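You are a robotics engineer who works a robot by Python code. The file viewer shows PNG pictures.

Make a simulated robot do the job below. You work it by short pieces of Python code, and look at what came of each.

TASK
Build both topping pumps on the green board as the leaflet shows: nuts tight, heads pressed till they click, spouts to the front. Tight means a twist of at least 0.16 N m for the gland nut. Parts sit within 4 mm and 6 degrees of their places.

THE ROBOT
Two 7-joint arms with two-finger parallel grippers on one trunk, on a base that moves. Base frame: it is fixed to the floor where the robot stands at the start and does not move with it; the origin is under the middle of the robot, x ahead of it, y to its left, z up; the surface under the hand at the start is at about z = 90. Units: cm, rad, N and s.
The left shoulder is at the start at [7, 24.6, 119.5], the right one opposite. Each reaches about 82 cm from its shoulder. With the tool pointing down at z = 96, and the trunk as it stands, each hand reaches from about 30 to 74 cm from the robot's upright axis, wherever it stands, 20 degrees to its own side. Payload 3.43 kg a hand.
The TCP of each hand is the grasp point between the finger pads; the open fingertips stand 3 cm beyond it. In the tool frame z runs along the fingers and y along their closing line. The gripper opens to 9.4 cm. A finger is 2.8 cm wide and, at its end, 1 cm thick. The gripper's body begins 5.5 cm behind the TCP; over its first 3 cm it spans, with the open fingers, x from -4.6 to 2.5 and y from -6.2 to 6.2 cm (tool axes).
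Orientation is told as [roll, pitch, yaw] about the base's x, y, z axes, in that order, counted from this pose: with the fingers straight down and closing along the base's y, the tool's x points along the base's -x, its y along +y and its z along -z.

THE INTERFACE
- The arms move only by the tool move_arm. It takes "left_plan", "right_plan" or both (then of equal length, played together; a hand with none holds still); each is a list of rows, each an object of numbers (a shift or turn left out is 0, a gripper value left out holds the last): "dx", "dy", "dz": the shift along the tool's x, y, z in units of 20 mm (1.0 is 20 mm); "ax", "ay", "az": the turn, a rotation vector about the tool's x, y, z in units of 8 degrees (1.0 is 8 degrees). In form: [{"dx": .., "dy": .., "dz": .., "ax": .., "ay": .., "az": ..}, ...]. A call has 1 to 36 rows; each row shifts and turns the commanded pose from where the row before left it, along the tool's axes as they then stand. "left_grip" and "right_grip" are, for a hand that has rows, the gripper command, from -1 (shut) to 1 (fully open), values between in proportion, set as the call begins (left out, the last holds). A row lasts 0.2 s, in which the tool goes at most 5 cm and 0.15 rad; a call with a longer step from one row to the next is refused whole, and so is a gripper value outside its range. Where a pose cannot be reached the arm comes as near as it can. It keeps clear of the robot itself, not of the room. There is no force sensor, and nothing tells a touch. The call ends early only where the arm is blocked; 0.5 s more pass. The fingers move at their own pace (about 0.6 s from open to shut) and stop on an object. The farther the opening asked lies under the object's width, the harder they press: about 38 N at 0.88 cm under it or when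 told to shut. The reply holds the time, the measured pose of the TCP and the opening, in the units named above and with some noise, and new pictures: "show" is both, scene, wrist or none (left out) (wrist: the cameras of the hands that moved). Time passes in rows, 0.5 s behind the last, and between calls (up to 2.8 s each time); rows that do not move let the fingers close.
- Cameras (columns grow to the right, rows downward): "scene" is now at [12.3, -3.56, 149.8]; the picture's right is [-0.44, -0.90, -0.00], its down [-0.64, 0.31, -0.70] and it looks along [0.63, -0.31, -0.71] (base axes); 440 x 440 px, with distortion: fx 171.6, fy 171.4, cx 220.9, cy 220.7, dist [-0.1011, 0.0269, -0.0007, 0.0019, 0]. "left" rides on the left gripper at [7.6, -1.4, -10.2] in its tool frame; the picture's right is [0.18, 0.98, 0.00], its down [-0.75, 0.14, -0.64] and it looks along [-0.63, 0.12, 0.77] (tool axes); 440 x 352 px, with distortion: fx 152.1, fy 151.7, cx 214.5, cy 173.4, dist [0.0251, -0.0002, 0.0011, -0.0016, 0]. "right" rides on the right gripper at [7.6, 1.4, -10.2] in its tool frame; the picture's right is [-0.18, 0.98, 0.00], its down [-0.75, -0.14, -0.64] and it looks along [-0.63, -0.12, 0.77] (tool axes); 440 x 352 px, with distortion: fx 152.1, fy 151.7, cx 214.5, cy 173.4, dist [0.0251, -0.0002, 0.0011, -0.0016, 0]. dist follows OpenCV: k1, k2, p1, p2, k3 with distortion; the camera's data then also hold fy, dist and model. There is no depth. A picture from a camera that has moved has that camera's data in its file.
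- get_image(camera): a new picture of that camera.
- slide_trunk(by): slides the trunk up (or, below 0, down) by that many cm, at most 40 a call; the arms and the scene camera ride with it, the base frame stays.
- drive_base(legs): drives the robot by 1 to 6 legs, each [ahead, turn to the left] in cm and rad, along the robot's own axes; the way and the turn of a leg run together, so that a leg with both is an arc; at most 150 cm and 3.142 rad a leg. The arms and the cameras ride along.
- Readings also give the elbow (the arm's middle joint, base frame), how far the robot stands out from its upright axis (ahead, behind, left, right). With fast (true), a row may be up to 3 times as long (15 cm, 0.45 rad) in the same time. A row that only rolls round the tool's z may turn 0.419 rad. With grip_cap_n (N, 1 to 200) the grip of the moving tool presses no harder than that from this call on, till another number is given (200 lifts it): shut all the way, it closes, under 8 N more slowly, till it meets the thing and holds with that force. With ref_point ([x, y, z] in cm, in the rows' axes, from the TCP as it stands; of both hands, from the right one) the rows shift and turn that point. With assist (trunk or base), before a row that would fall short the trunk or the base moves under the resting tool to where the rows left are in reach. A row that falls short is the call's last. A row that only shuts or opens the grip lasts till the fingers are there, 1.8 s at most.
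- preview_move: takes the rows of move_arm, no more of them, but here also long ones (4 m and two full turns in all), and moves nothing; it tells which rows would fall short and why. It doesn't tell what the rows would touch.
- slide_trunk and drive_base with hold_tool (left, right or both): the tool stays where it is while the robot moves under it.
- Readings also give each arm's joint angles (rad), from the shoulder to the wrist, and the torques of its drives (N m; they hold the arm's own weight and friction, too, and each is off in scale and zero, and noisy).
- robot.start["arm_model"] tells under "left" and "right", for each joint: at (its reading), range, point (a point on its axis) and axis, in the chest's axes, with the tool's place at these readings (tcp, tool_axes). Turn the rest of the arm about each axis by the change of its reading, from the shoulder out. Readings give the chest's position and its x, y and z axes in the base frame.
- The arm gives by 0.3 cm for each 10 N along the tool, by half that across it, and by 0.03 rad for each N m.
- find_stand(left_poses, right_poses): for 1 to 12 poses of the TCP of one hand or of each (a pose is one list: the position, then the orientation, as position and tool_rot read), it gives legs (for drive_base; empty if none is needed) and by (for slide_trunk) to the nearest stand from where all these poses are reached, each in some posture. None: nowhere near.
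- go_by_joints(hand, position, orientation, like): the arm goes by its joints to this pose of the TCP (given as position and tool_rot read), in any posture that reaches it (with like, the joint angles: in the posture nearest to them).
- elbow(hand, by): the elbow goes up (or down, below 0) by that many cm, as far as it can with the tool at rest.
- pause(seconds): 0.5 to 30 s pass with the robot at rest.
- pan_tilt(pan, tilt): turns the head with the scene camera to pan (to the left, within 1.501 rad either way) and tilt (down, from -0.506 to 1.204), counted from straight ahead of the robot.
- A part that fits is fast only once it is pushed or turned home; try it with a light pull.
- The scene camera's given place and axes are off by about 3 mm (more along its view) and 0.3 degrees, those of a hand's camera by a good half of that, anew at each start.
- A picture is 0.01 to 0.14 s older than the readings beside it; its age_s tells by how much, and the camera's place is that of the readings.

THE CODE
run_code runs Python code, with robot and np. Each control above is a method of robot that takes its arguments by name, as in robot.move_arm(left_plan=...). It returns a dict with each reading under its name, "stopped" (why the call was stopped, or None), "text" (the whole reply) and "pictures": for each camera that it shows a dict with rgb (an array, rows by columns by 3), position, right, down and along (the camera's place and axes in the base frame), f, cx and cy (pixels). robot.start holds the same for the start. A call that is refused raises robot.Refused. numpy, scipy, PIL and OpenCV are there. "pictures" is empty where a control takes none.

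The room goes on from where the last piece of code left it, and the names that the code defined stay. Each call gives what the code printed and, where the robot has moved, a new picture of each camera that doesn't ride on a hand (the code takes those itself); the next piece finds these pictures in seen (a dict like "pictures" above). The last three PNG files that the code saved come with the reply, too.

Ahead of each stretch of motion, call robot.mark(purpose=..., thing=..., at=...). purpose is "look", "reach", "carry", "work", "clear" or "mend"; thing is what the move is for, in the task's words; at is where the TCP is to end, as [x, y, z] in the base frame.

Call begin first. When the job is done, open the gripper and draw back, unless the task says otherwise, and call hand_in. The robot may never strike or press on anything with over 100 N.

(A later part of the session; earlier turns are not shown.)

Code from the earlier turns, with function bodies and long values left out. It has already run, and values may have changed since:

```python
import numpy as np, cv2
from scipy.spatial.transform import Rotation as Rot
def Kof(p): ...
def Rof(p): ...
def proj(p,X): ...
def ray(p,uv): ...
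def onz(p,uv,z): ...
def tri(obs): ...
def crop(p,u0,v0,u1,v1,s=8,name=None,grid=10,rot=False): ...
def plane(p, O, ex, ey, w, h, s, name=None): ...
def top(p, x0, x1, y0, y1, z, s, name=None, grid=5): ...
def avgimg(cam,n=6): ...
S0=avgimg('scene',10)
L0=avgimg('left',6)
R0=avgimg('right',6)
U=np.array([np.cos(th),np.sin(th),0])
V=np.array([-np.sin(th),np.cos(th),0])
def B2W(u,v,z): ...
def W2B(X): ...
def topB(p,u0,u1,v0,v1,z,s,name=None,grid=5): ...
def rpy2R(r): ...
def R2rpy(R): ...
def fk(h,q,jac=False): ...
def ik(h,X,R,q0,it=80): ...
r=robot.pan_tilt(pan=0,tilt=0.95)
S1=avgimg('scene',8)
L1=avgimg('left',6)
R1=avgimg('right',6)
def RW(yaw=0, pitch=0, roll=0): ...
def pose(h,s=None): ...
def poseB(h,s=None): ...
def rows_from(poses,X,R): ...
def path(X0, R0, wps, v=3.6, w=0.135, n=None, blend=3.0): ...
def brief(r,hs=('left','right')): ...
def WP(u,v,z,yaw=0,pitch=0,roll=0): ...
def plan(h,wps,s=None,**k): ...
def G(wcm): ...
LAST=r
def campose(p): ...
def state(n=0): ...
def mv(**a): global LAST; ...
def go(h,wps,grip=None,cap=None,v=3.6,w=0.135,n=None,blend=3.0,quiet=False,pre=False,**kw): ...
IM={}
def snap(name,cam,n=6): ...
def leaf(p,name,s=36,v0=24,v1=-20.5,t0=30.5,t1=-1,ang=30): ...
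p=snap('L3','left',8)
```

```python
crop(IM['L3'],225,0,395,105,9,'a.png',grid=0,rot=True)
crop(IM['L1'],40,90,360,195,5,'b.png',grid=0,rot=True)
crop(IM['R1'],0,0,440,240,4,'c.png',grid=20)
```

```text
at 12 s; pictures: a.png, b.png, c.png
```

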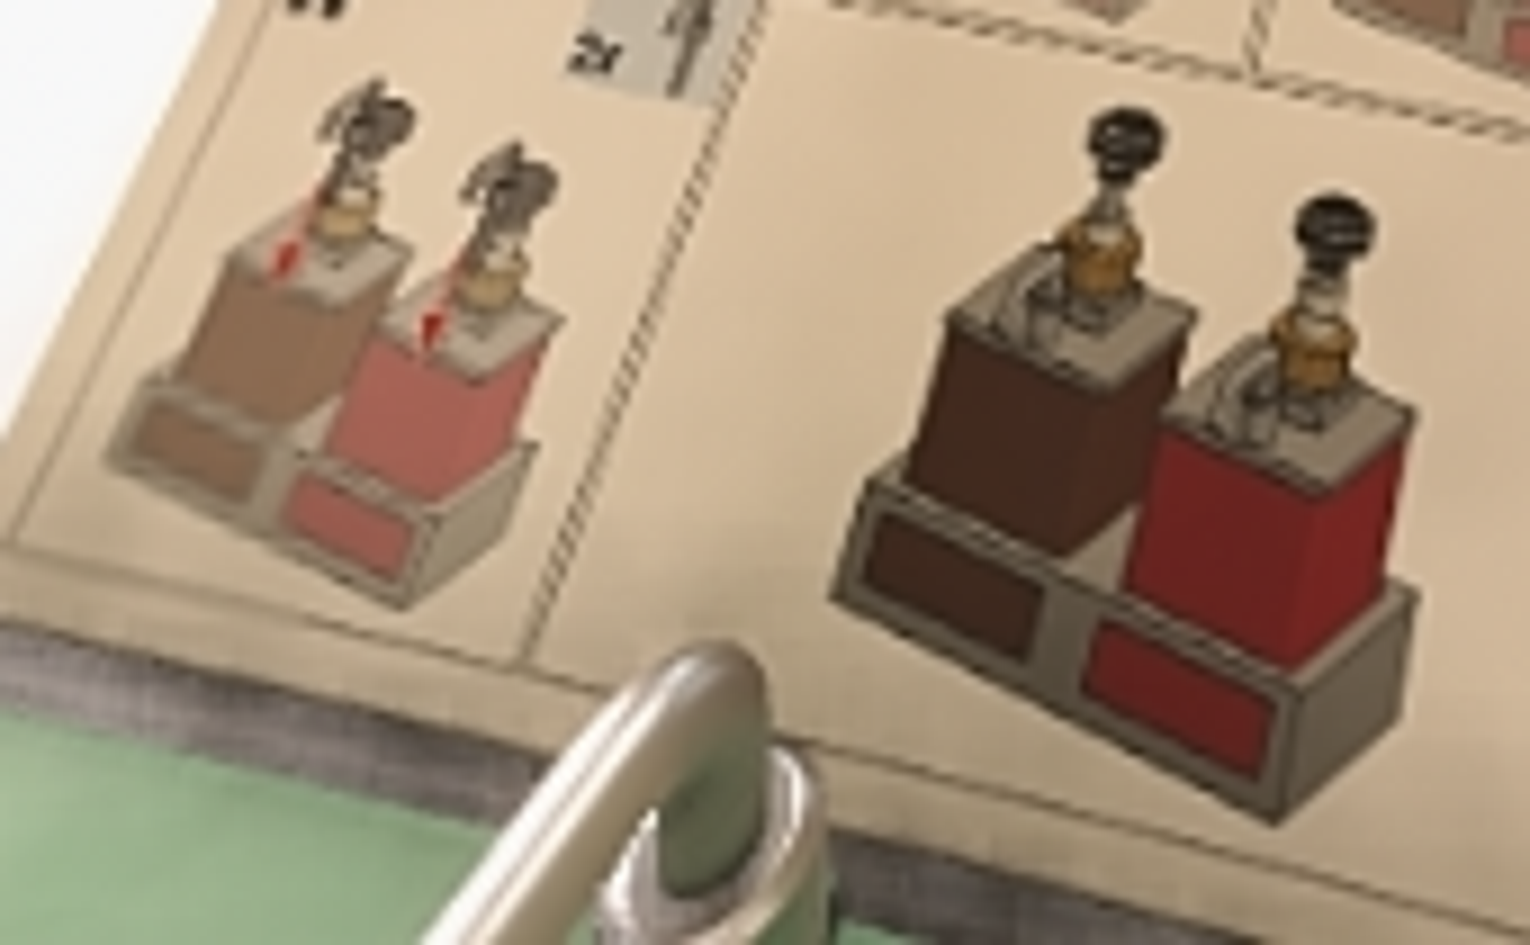

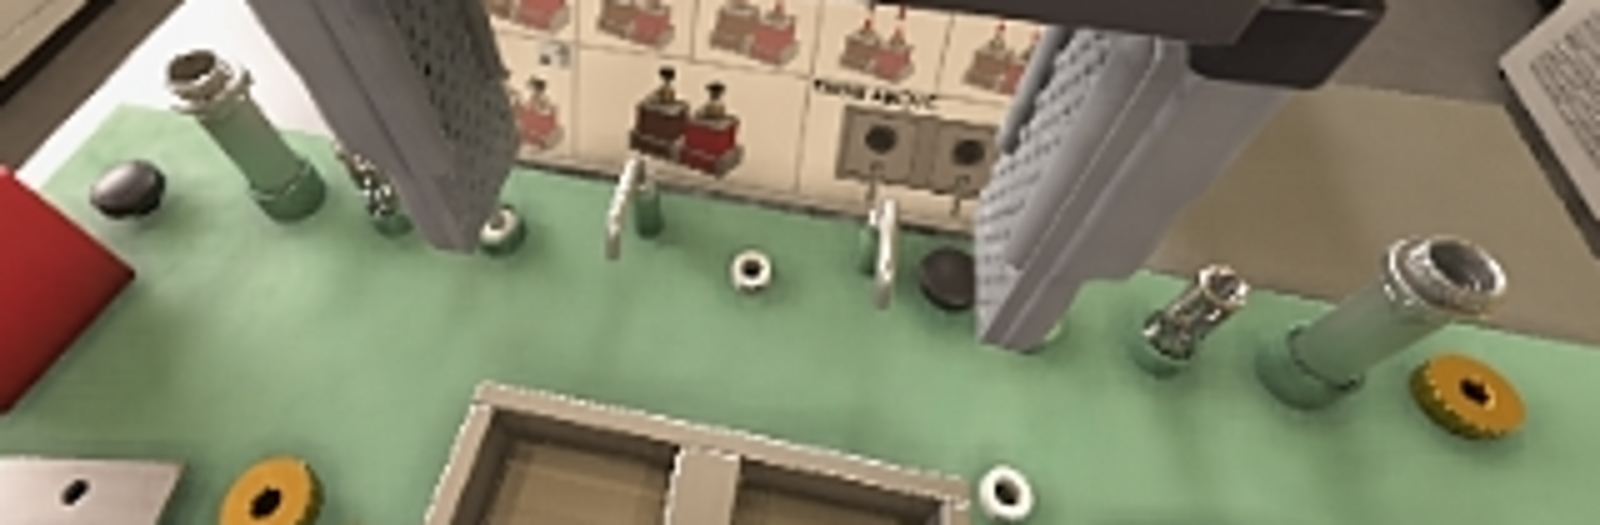

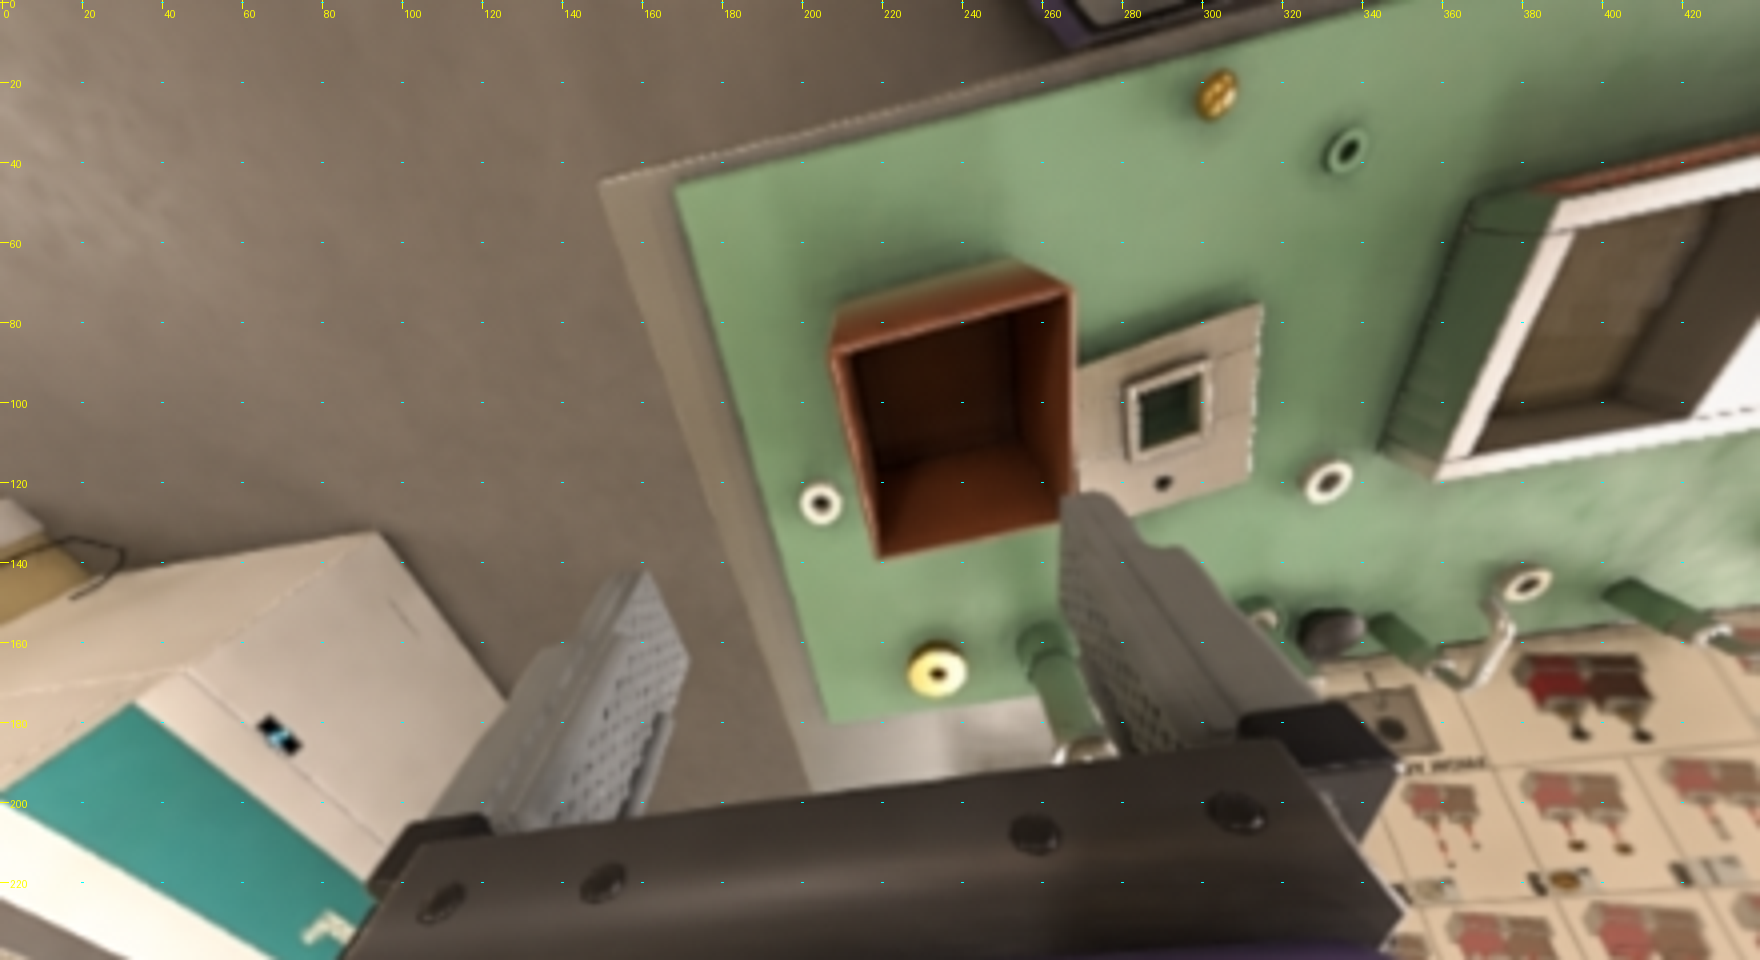

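```python
crop(IM['L1'],145,20,325,130,9,'a.png',grid=10)
crop(IM['R1'],190,50,350,180,9,'b.png',grid=10)
crop(IM['L1'],290,35,440,195,8,'c.png',grid=10)
```

```text
at 12 s; pictures: a.png, b.png, c.png
```

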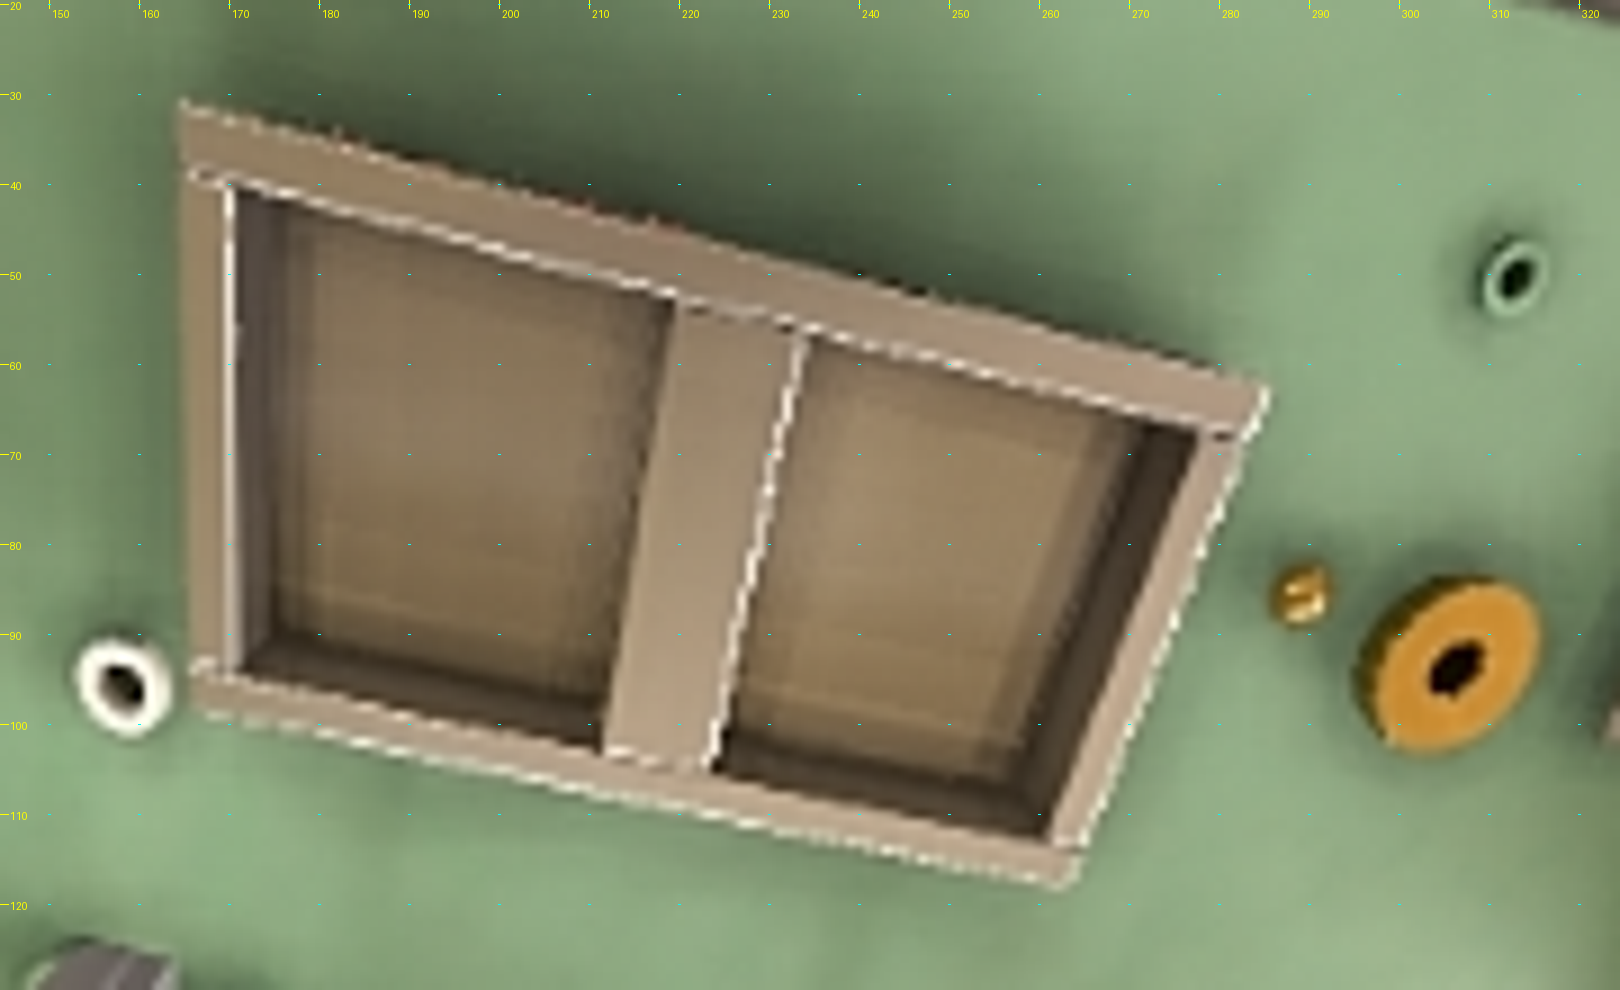

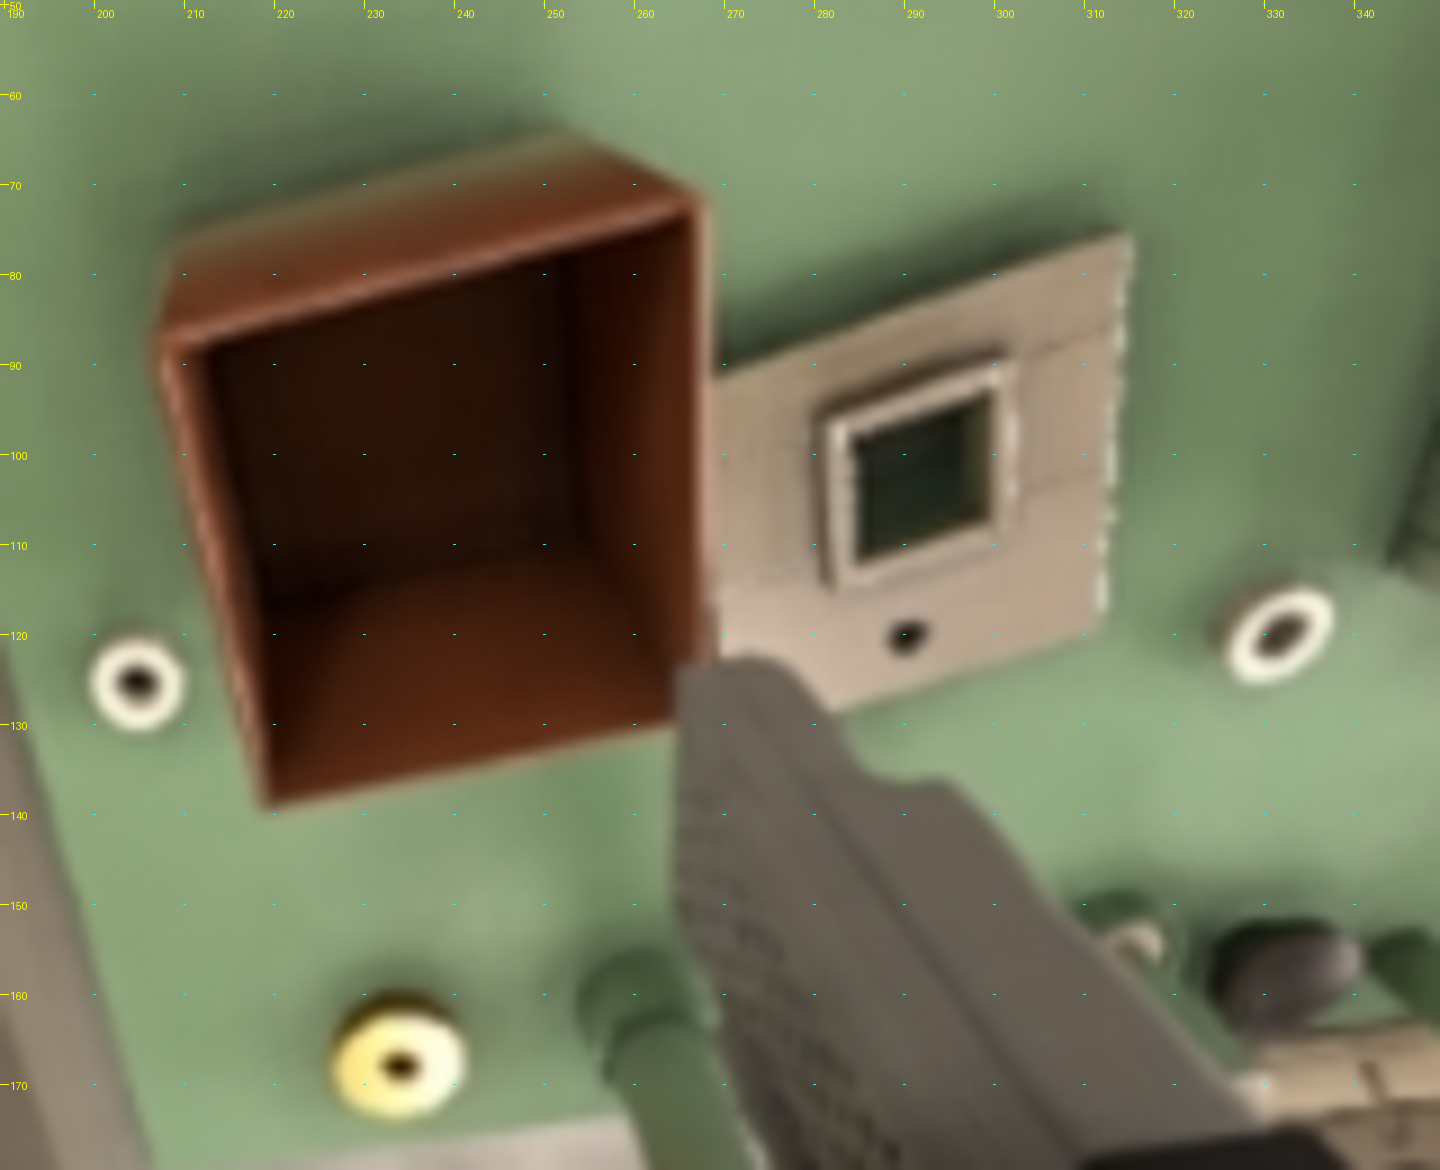

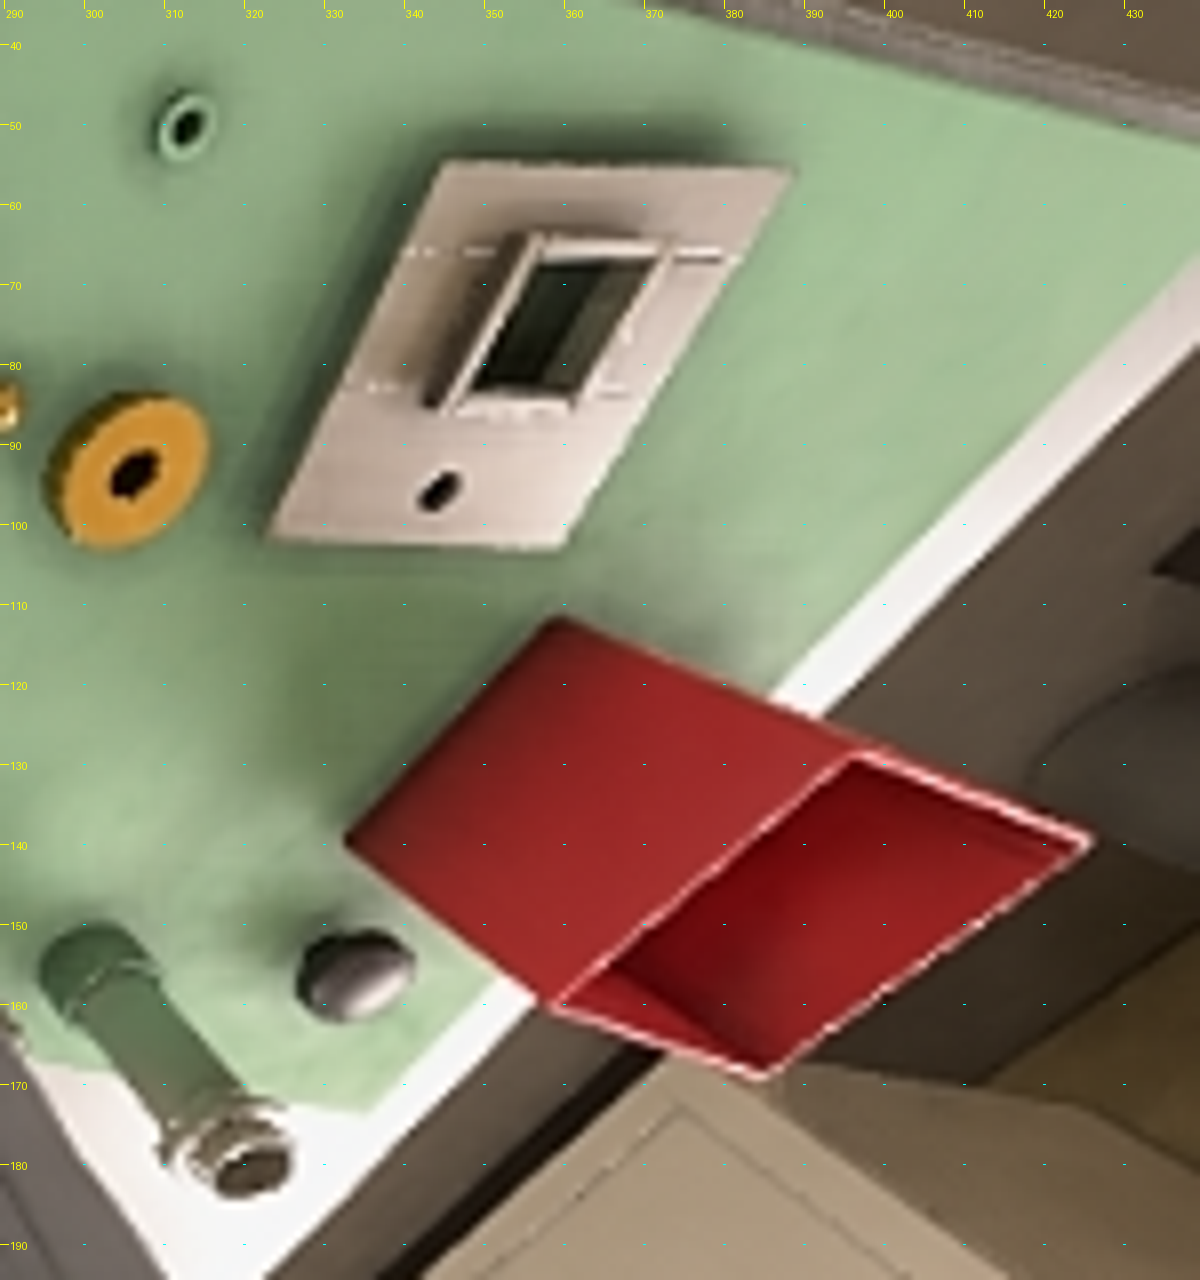

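```python
crop(IM['S1'],80,175,230,275,10,'a.png',grid=10)
crop(IM['S1'],215,175,365,280,10,'b.png',grid=10)
crop(IM['L1'],0,0,170,160,8,'c.png',grid=10)
```

```text
at 12 s; pictures: a.png, b.png, c.png
```

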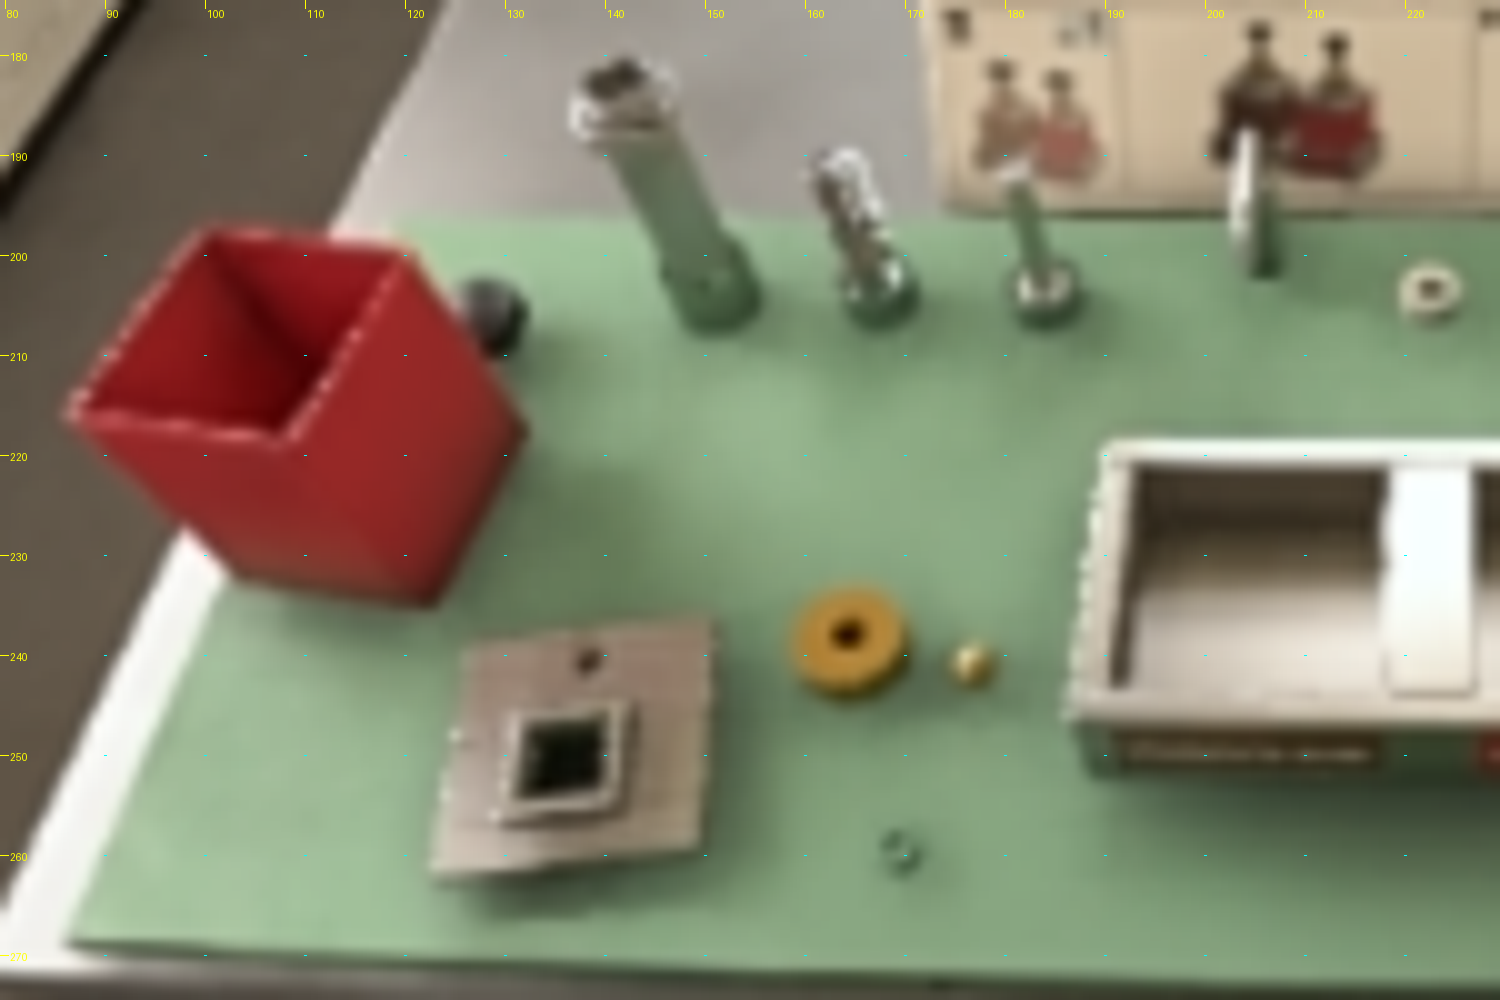

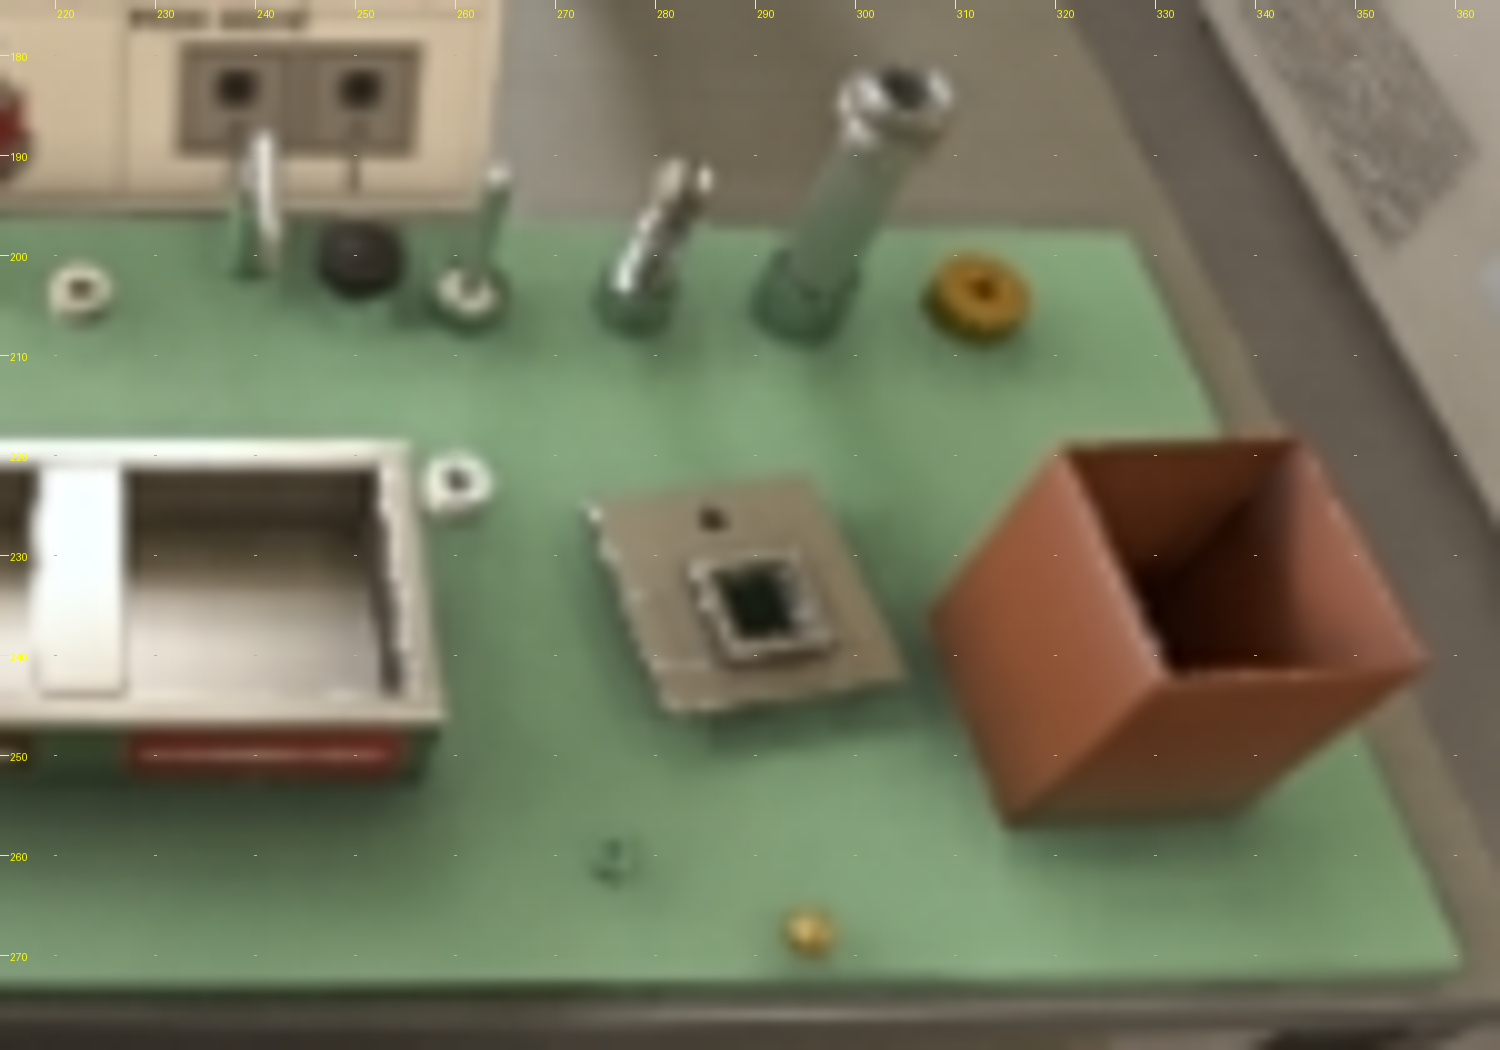

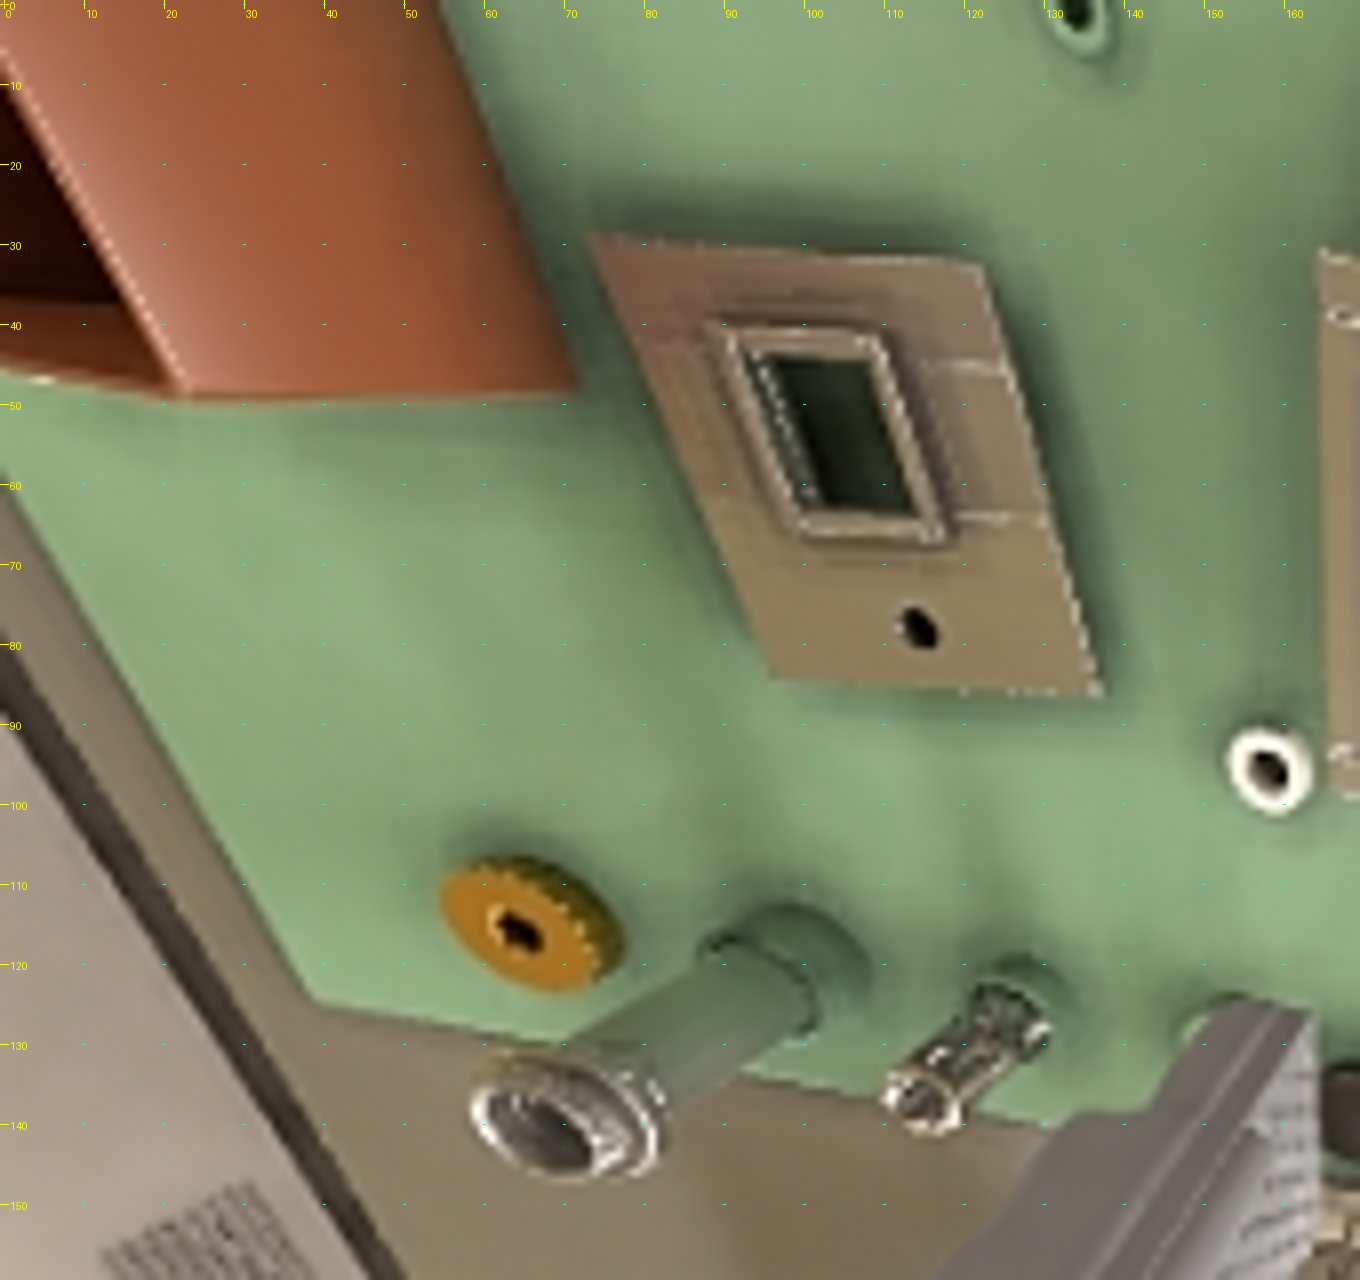

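```python
OBS=[]
def add(img,u0,v0,s,**pts):
    for k,(x,y) in pts.items(): OBS.append((img,k,(u0+x/s-.5,v0+y/s-.5)))
add('L1',145,20,9,railFR=(179,99),railFL=(1272,388),railBL=(1072,892),railBR=(190,712),colA=(123,686),nutL=(1456,668),ballL=(1302,595),ringL=(1516,278))
add('L1',290,35,8,lidL_FR=(442,160),lidL_FL=(796,169),lidL_BL=(563,550),lidL_BR=(267,541),lidL_h=(438,491),redFR=(858,748),redFL=(1095,840),redBL=(764,1081),redBR=(540,1005),redbFR=(556,614),redbBR=(342,842),boardBL=(370,1112))
add('L1',0,0,8,lidR_FR=(585,232),lidR_FL=(982,262),lidR_BL=(1104,696),lidR_BR=(772,678),lidR_h=(919,628),nutR=(520,932),boardBR=(314,1002),brBL=(180,399),brbBL=(582,390))
add('R1',190,50,9,brFR=(154,332),brFL=(710,193),brBR=(263,814),brbFL=(568,128),brbFR=(172,246),colC=(137,683),nutR=(401,1066),lidR_FL=(1134,230),lidR_BL=(1105,630),lidR_h=(908,637),colA=(1281,636))
add('R1',0,0,4,boardFR=(674,186),boardBR=(830,724),ballR=(1218,94),ringR=(1347,151),colB=(1527,584),railBR=(1436,482),railFR=(1560,200))
add('L1',0,0,4,colB=(838,563))
add('S1',80,175,10,redFL=(62,416),redFR=(290,443),redBR=(410,245),redBL=(203,228),redbFR=(437,607),redbBR=(529,428),lidL_FL=(430,876),lidL_FR=(700,848),lidL_BR=(714,617),lidL_BL=(464,646),lidL_h=(588,660),nutL=(848,633),ballL=(971,665),colB=(1430,289),railFL=(1063,722),railBL=(1103,438),boardFL=(64,945))
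add('S1',215,175,10,railFR=(446,720),railBR=(409,440),colA=(458,481),lidR_FL=(667,712),lidR_FR=(908,680),lidR_BR=(808,474),lidR_BL=(586,503),lidR_h=(712,518),nutR=(983,289),ballR=(809,931),brFL=(1168,681),brFR=(1430,669),brBR=(1300,436),brBL=(1061,445),brbFL=(1005,830),brbBL=(929,615),boardFR=(1463,969),boardBR=(1130,233))
add('L0',0,40,5,railFR=(92,128),railFL=(727,396),railBR=(168,383),ringL=(880,366),nutL=(889,512),colB=(499,596),lidL_FR=(998,418),lidL_FL=(1156,459),lidL_BL=(1113,590),lidL_BR=(964,555),lidL_h=(1042,553),redbFR=(1129,615),redFR=(1141,727),redFL=(1254,781))
add('R0',30,70,4,boardFR=(111,74),ballR=(566,147),ringR=(675,203),brFR=(149,282),brFL=(353,287),brBR=(248,428),brbFL=(435,200),lidR_FL=(635,279),lidR_BL=(659,395),lidR_h=(591,382),colA=(721,406),railFR=(777,287),railBR=(759,432),railFL=(1174,312),ballL=(1176,337),nutL=(1242,356),lidL_FR=(1381,245),lidL_FL=(1557,230),lidL_BR=(1307,366),lidL_h=(1390,348),redbFR=(1449,378),redbBR=(1349,460))
add('S0',105,130,6,boardFL=(72,826),boardFR=(1409,605),nutL=(476,608),ballL=(542,613),ballR=(1131,633),lidL_h=(341,643),lidL_FL=(281,750),lidL_FR=(428,713),lidL_BR=(404,611),railBL=(590,496),railFR=(947,559),colB=(718,428),brFR=(1361,457),brbFL=(1206,580),redFL=(55,537))
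src4=r'''
from scipy.optimize import least_squares
CAL={c:np.zeros(6) for c in ['left','right','scene']}
def cal(p,c=None):
    # corrected camera: shift (cm) and turn (rad) in the camera's own axes
    if isinstance(p,str): p=IM[p]
    c=CAL[p['cam']] if c is None else c
    R=Rof(p); q=dict(p); q['position']=np.array(p['position'])+R.T@c[:3]
    Rn=(R.T@Rot.from_rotvec(c[3:]).as_matrix()).T
    q['right'],q['down'],q['along']=Rn
    if 'adj' in p:
        a=p['adj']; q['position']=q['position']+a[:3]; Rn=(Rot.from_rotvec(a[3:]).as_matrix()@Rn.T).T; q['right'],q['down'],q['along']=Rn
    return q
PT={}
def BA(verbose=True,sp=0.04,sr=0.0006):
    cnt={}
    for i,k,uv in OBS: cnt.setdefault(k,[]).append((i,uv))
    names=[k for k in cnt if len(cnt[k])>=2]
    imgs=sorted({i for i,k,uv in OBS if k in names})
    for i in imgs: IM[i].pop('adj',None)
    X0=np.array([tri([(cal(i),uv) for i,uv in cnt[k]])[0] for k in names])
    by={i:([names.index(k) for j,k,uv in OBS if j==i and k in names],np.array([uv for j,k,uv in OBS if j==i and k in names])) for i in imgs}
    cams=['left','right','scene']; ni=len(imgs)
    def res(x):
        C=x[:18].reshape(3,6); A=x[18:18+6*ni].reshape(-1,6); X=x[18+6*ni:].reshape(-1,3); o=[]
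        for n,i in enumerate(imgs):
            p=dict(IM[i]); p['adj']=A[n]
            q=cal(p,C[cams.index(p['cam'])]); o.append(((proj(q,X[by[i][0]])-by[i][1])/0.3).ravel())
        o.append((C/np.array([[.15]*3+[.003]*3]*2+[[.3]*3+[.005]*3])).ravel())
        o.append((A/np.array([sp]*3+[sr]*3)).ravel())
        return np.concatenate(o)
    x0=np.r_[np.concatenate([CAL[c] for c in cams]),np.zeros(6*ni),X0.ravel()]
    s=least_squares(res,x0,loss='soft_l1',f_scale=2.0,x_scale='jac',max_nfev=30)
    x=s.x; cov=np.linalg.inv(s.jac.T@s.jac); sd=np.sqrt(np.diag(cov))
    for n,c in enumerate(cams):
        CAL[c]=x[6*n:6*n+6]; print(c,np.round(CAL[c][:3],3),np.round(np.degrees(CAL[c][3:]),3),'sd',np.round(sd[6*n:6*n+3],3),np.round(np.degrees(sd[6*n+3:6*n+6]),3))
    for n,i in enumerate(imgs): IM[i]['adj']=x[18+6*n:24+6*n]
    X=x[18+6*ni:].reshape(-1,3)
    for n,k in enumerate(names):
        PT[k]=W2B(X[n]); e=[np.linalg.norm(proj(cal(i),X[n])[0]-uv) for i,uv in cnt[k]]
        if verbose is True or (verbose and any(k.startswith(v) for v in verbose)): print(k,np.round(PT[k],2),'sd',np.round(sd[18+6*ni+3*n:21+6*ni+3*n],2),' '.join('%s:%.1f'%(i,ee) for (i,uv),ee in zip(cnt[k],e)))
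'''
open('lib4.py','w').write(src4); exec(src4)
BA()
```

```text
left [-0.043 -0.09  -0.103] [ 0.078  0.092 -0.09 ] sd [0.111 0.126 0.118] [0.134 0.094 0.082]
right [0.011 0.148 0.173] [-0.138 -0.175 -0.015] sd [0.107 0.126 0.118] [0.135 0.106 0.086]
scene [ 0.147 -0.058 -0.106] [-0.018  0.133 -0.221] sd [0.162 0.173 0.125] [0.138 0.117 0.091]
railFR [  7.62 -12.65  96.2 ] sd [0.13 0.12 0.14] L1:0.2 R1:0.4 S1:0.4 L0:0.1 R0:0.1 S0:0.5
railFL [ 7.6  12.26 96.15] sd [0.15 0.13 0.16] L1:0.2 S1:0.7 L0:0.2 R0:0.1
railBL [19.46 12.31 96.22] sd [0.19 0.15 0.25] L1:0.2 S1:0.1 S0:0.3
railBR [ 19.46 -12.63  96.33] sd [0.15 0.13 0.15] L1:0.5 R1:0.2 S1:0.2 L0:1.2 R0:0.2
colA [ 20.45 -15.47  92.37] sd [0.16 0.13 0.17] L1:0.1 R1:0.2 S1:0.1 R0:0.2
nutL [12.49 21.7  92.94] sd [0.16 0.14 0.17] L1:0.0 S1:0.2 L0:0.1 R0:0.0 S0:0.1
ballL [11.74 16.96 92.09] sd [0.17 0.15 0.2 ] L1:0.2 S1:0.2 R0:0.1 S0:0.2
ringL [ 4.49 18.62 91.89] sd [0.15 0.14 0.2 ] L1:0.2 L0:0.3
lidL_FR [ 3.98 25.58 92.52] sd [0.16 0.15 0.17] L1:0.3 S1:0.1 L0:0.4 R0:0.2 S0:0.3
lidL_FL [ 2.47 35.25 92.46] sd [0.16 0.16 0.17] L1:0.0 S1:0.2 L0:0.5 R0:0.0 S0:0.3
lidL_BL [12.08 37.3  92.16] sd [0.19 0.18 0.22] L1:0.1 S1:0.2 L0:0.1
lidL_BR [13.4  27.15 92.72] sd [0.18 0.16 0.19] L1:0.6 S1:0.4 L0:0.5 R0:0.7 S0:0.2
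lidL_h [11.22 31.62 92.69] sd [0.17 0.16 0.18] L1:0.2 S1:0.2 L0:0.1 R0:0.2 S0:0.2
redFR [ 14.15  39.75 102.59] sd [0.18 0.19 0.19] L1:0.1 S1:0.6 L0:0.5
redFL [ 15.3   48.9  102.56] sd [0.19 0.18 0.18] L1:0.2 S1:0.2 L0:0.2 S0:0.1
redBL [ 24.49  47.53 102.7 ] sd [0.29 0.31 0.29] L1:0.3 S1:0.4
redBR [ 23.49  38.53 102.35] sd [0.28 0.28 0.3 ] L1:0.3 S1:0.4
redbFR [14.09 39.46 91.45] sd [0.21 0.22 0.23] L1:0.3 S1:0.3 L0:0.6 R0:0.6
redbBR [23.1  38.28 91.52] sd [0.27 0.25 0.28] L1:0.3 S1:0.0 R0:0.3
lidR_FR [ 11.29 -31.53  92.57] sd [0.14 0.23 0.32] L1:0.0 S1:0.0
lidR_FL [  9.72 -21.89  92.74] sd [0.14 0.12 0.16] L1:0.2 R1:0.3 S1:0.3 R0:0.7
lidR_BL [ 19.28 -20.31  92.71] sd [0.15 0.13 0.17] L1:0.3 R1:0.0 S1:0.3 R0:0.3
lidR_BR [ 20.86 -30.03  92.59] sd [0.18 0.3  0.41] L1:0.2 S1:0.3
lidR_h [ 18.55 -25.44  92.62] sd [0.15 0.13 0.17] L1:0.1 R1:0.1 S1:0.1 R0:0.3
nutR [ 30.81 -40.41  92.9 ] sd [0.18 0.17 0.2 ] L1:0.1 R1:0.0 S1:0.1
boardBR [ 36.1  -50.12  91.17] sd [0.2  0.22 0.23] L1:0.1 R1:0.1 S1:0.1
brBL [ 15.03 -33.94 102.54] sd [0.14 0.24 0.26] L1:0.0 S1:0.0
brbBL [ 14.91 -33.86  91.18] sd [0.15 0.27 0.36] L1:0.1 S1:0.3
brFR [  6.02 -43.27 102.87] sd [0.13 0.13 0.17] R1:0.3 S1:0.1 R0:0.4 S0:0.1
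brFL [  5.66 -33.97 102.83] sd [0.13 0.12 0.16] R1:0.0 S1:0.8 R0:0.3
brBR [ 15.42 -42.89 102.8 ] sd [0.15 0.14 0.18] R1:0.1 S1:0.2 R0:0.3
brbFL [  5.63 -34.2   91.65] sd [0.14 0.12 0.18] R1:0.2 S1:0.3 R0:0.2 S0:0.4
boardFR [  0.14 -50.06  91.23] sd [0.13 0.14 0.2 ] R1:0.0 S1:0.1 R0:0.1 S0:0.4
ballR [  1.54 -25.52  92.24] sd [0.13 0.12 0.16] R1:0.0 S1:0.1 R0:0.1 S0:0.2
ringR [  4.57 -19.23  91.81] sd [0.14 0.13 0.19] R1:0.1 R0:0.1
colB [30.49 -0.27 92.28] sd [0.18 0.14 0.16] R1:0.0 L1:0.2 S1:0.3 L0:0.1 S0:0.0
boardFL [-0.15 49.31 91.1 ] sd [0.29 0.26 0.38] S1:0.0 S0:0.0
at 12 s; pictures: none, as the robot has not moved
```

```python
def pz(img,u0,v0,s,pts,z):
    return np.round(W2B(onz(cal(img),[(u0+x/s-.5,v0+y/s-.5) for x,y in pts],z)),2)
def topc(img,u0,u1,v0,v1,z,s=60,name=None,grid=1,lines=None):
    im=topB(cal(img),u0,u1,v0,v1,z,s,None,grid)
    if name: im.save(name)
    return im
topc('L1',6,21,-14,14,96.2,55,'a.png')
topc('R1',4,17,-45,-32,102.7,70,'b.png')
topc('L1',12,27,36,51,102.7,60,'c.png')
```

```text
at 12 s; pictures: a.png, b.png, c.png
```

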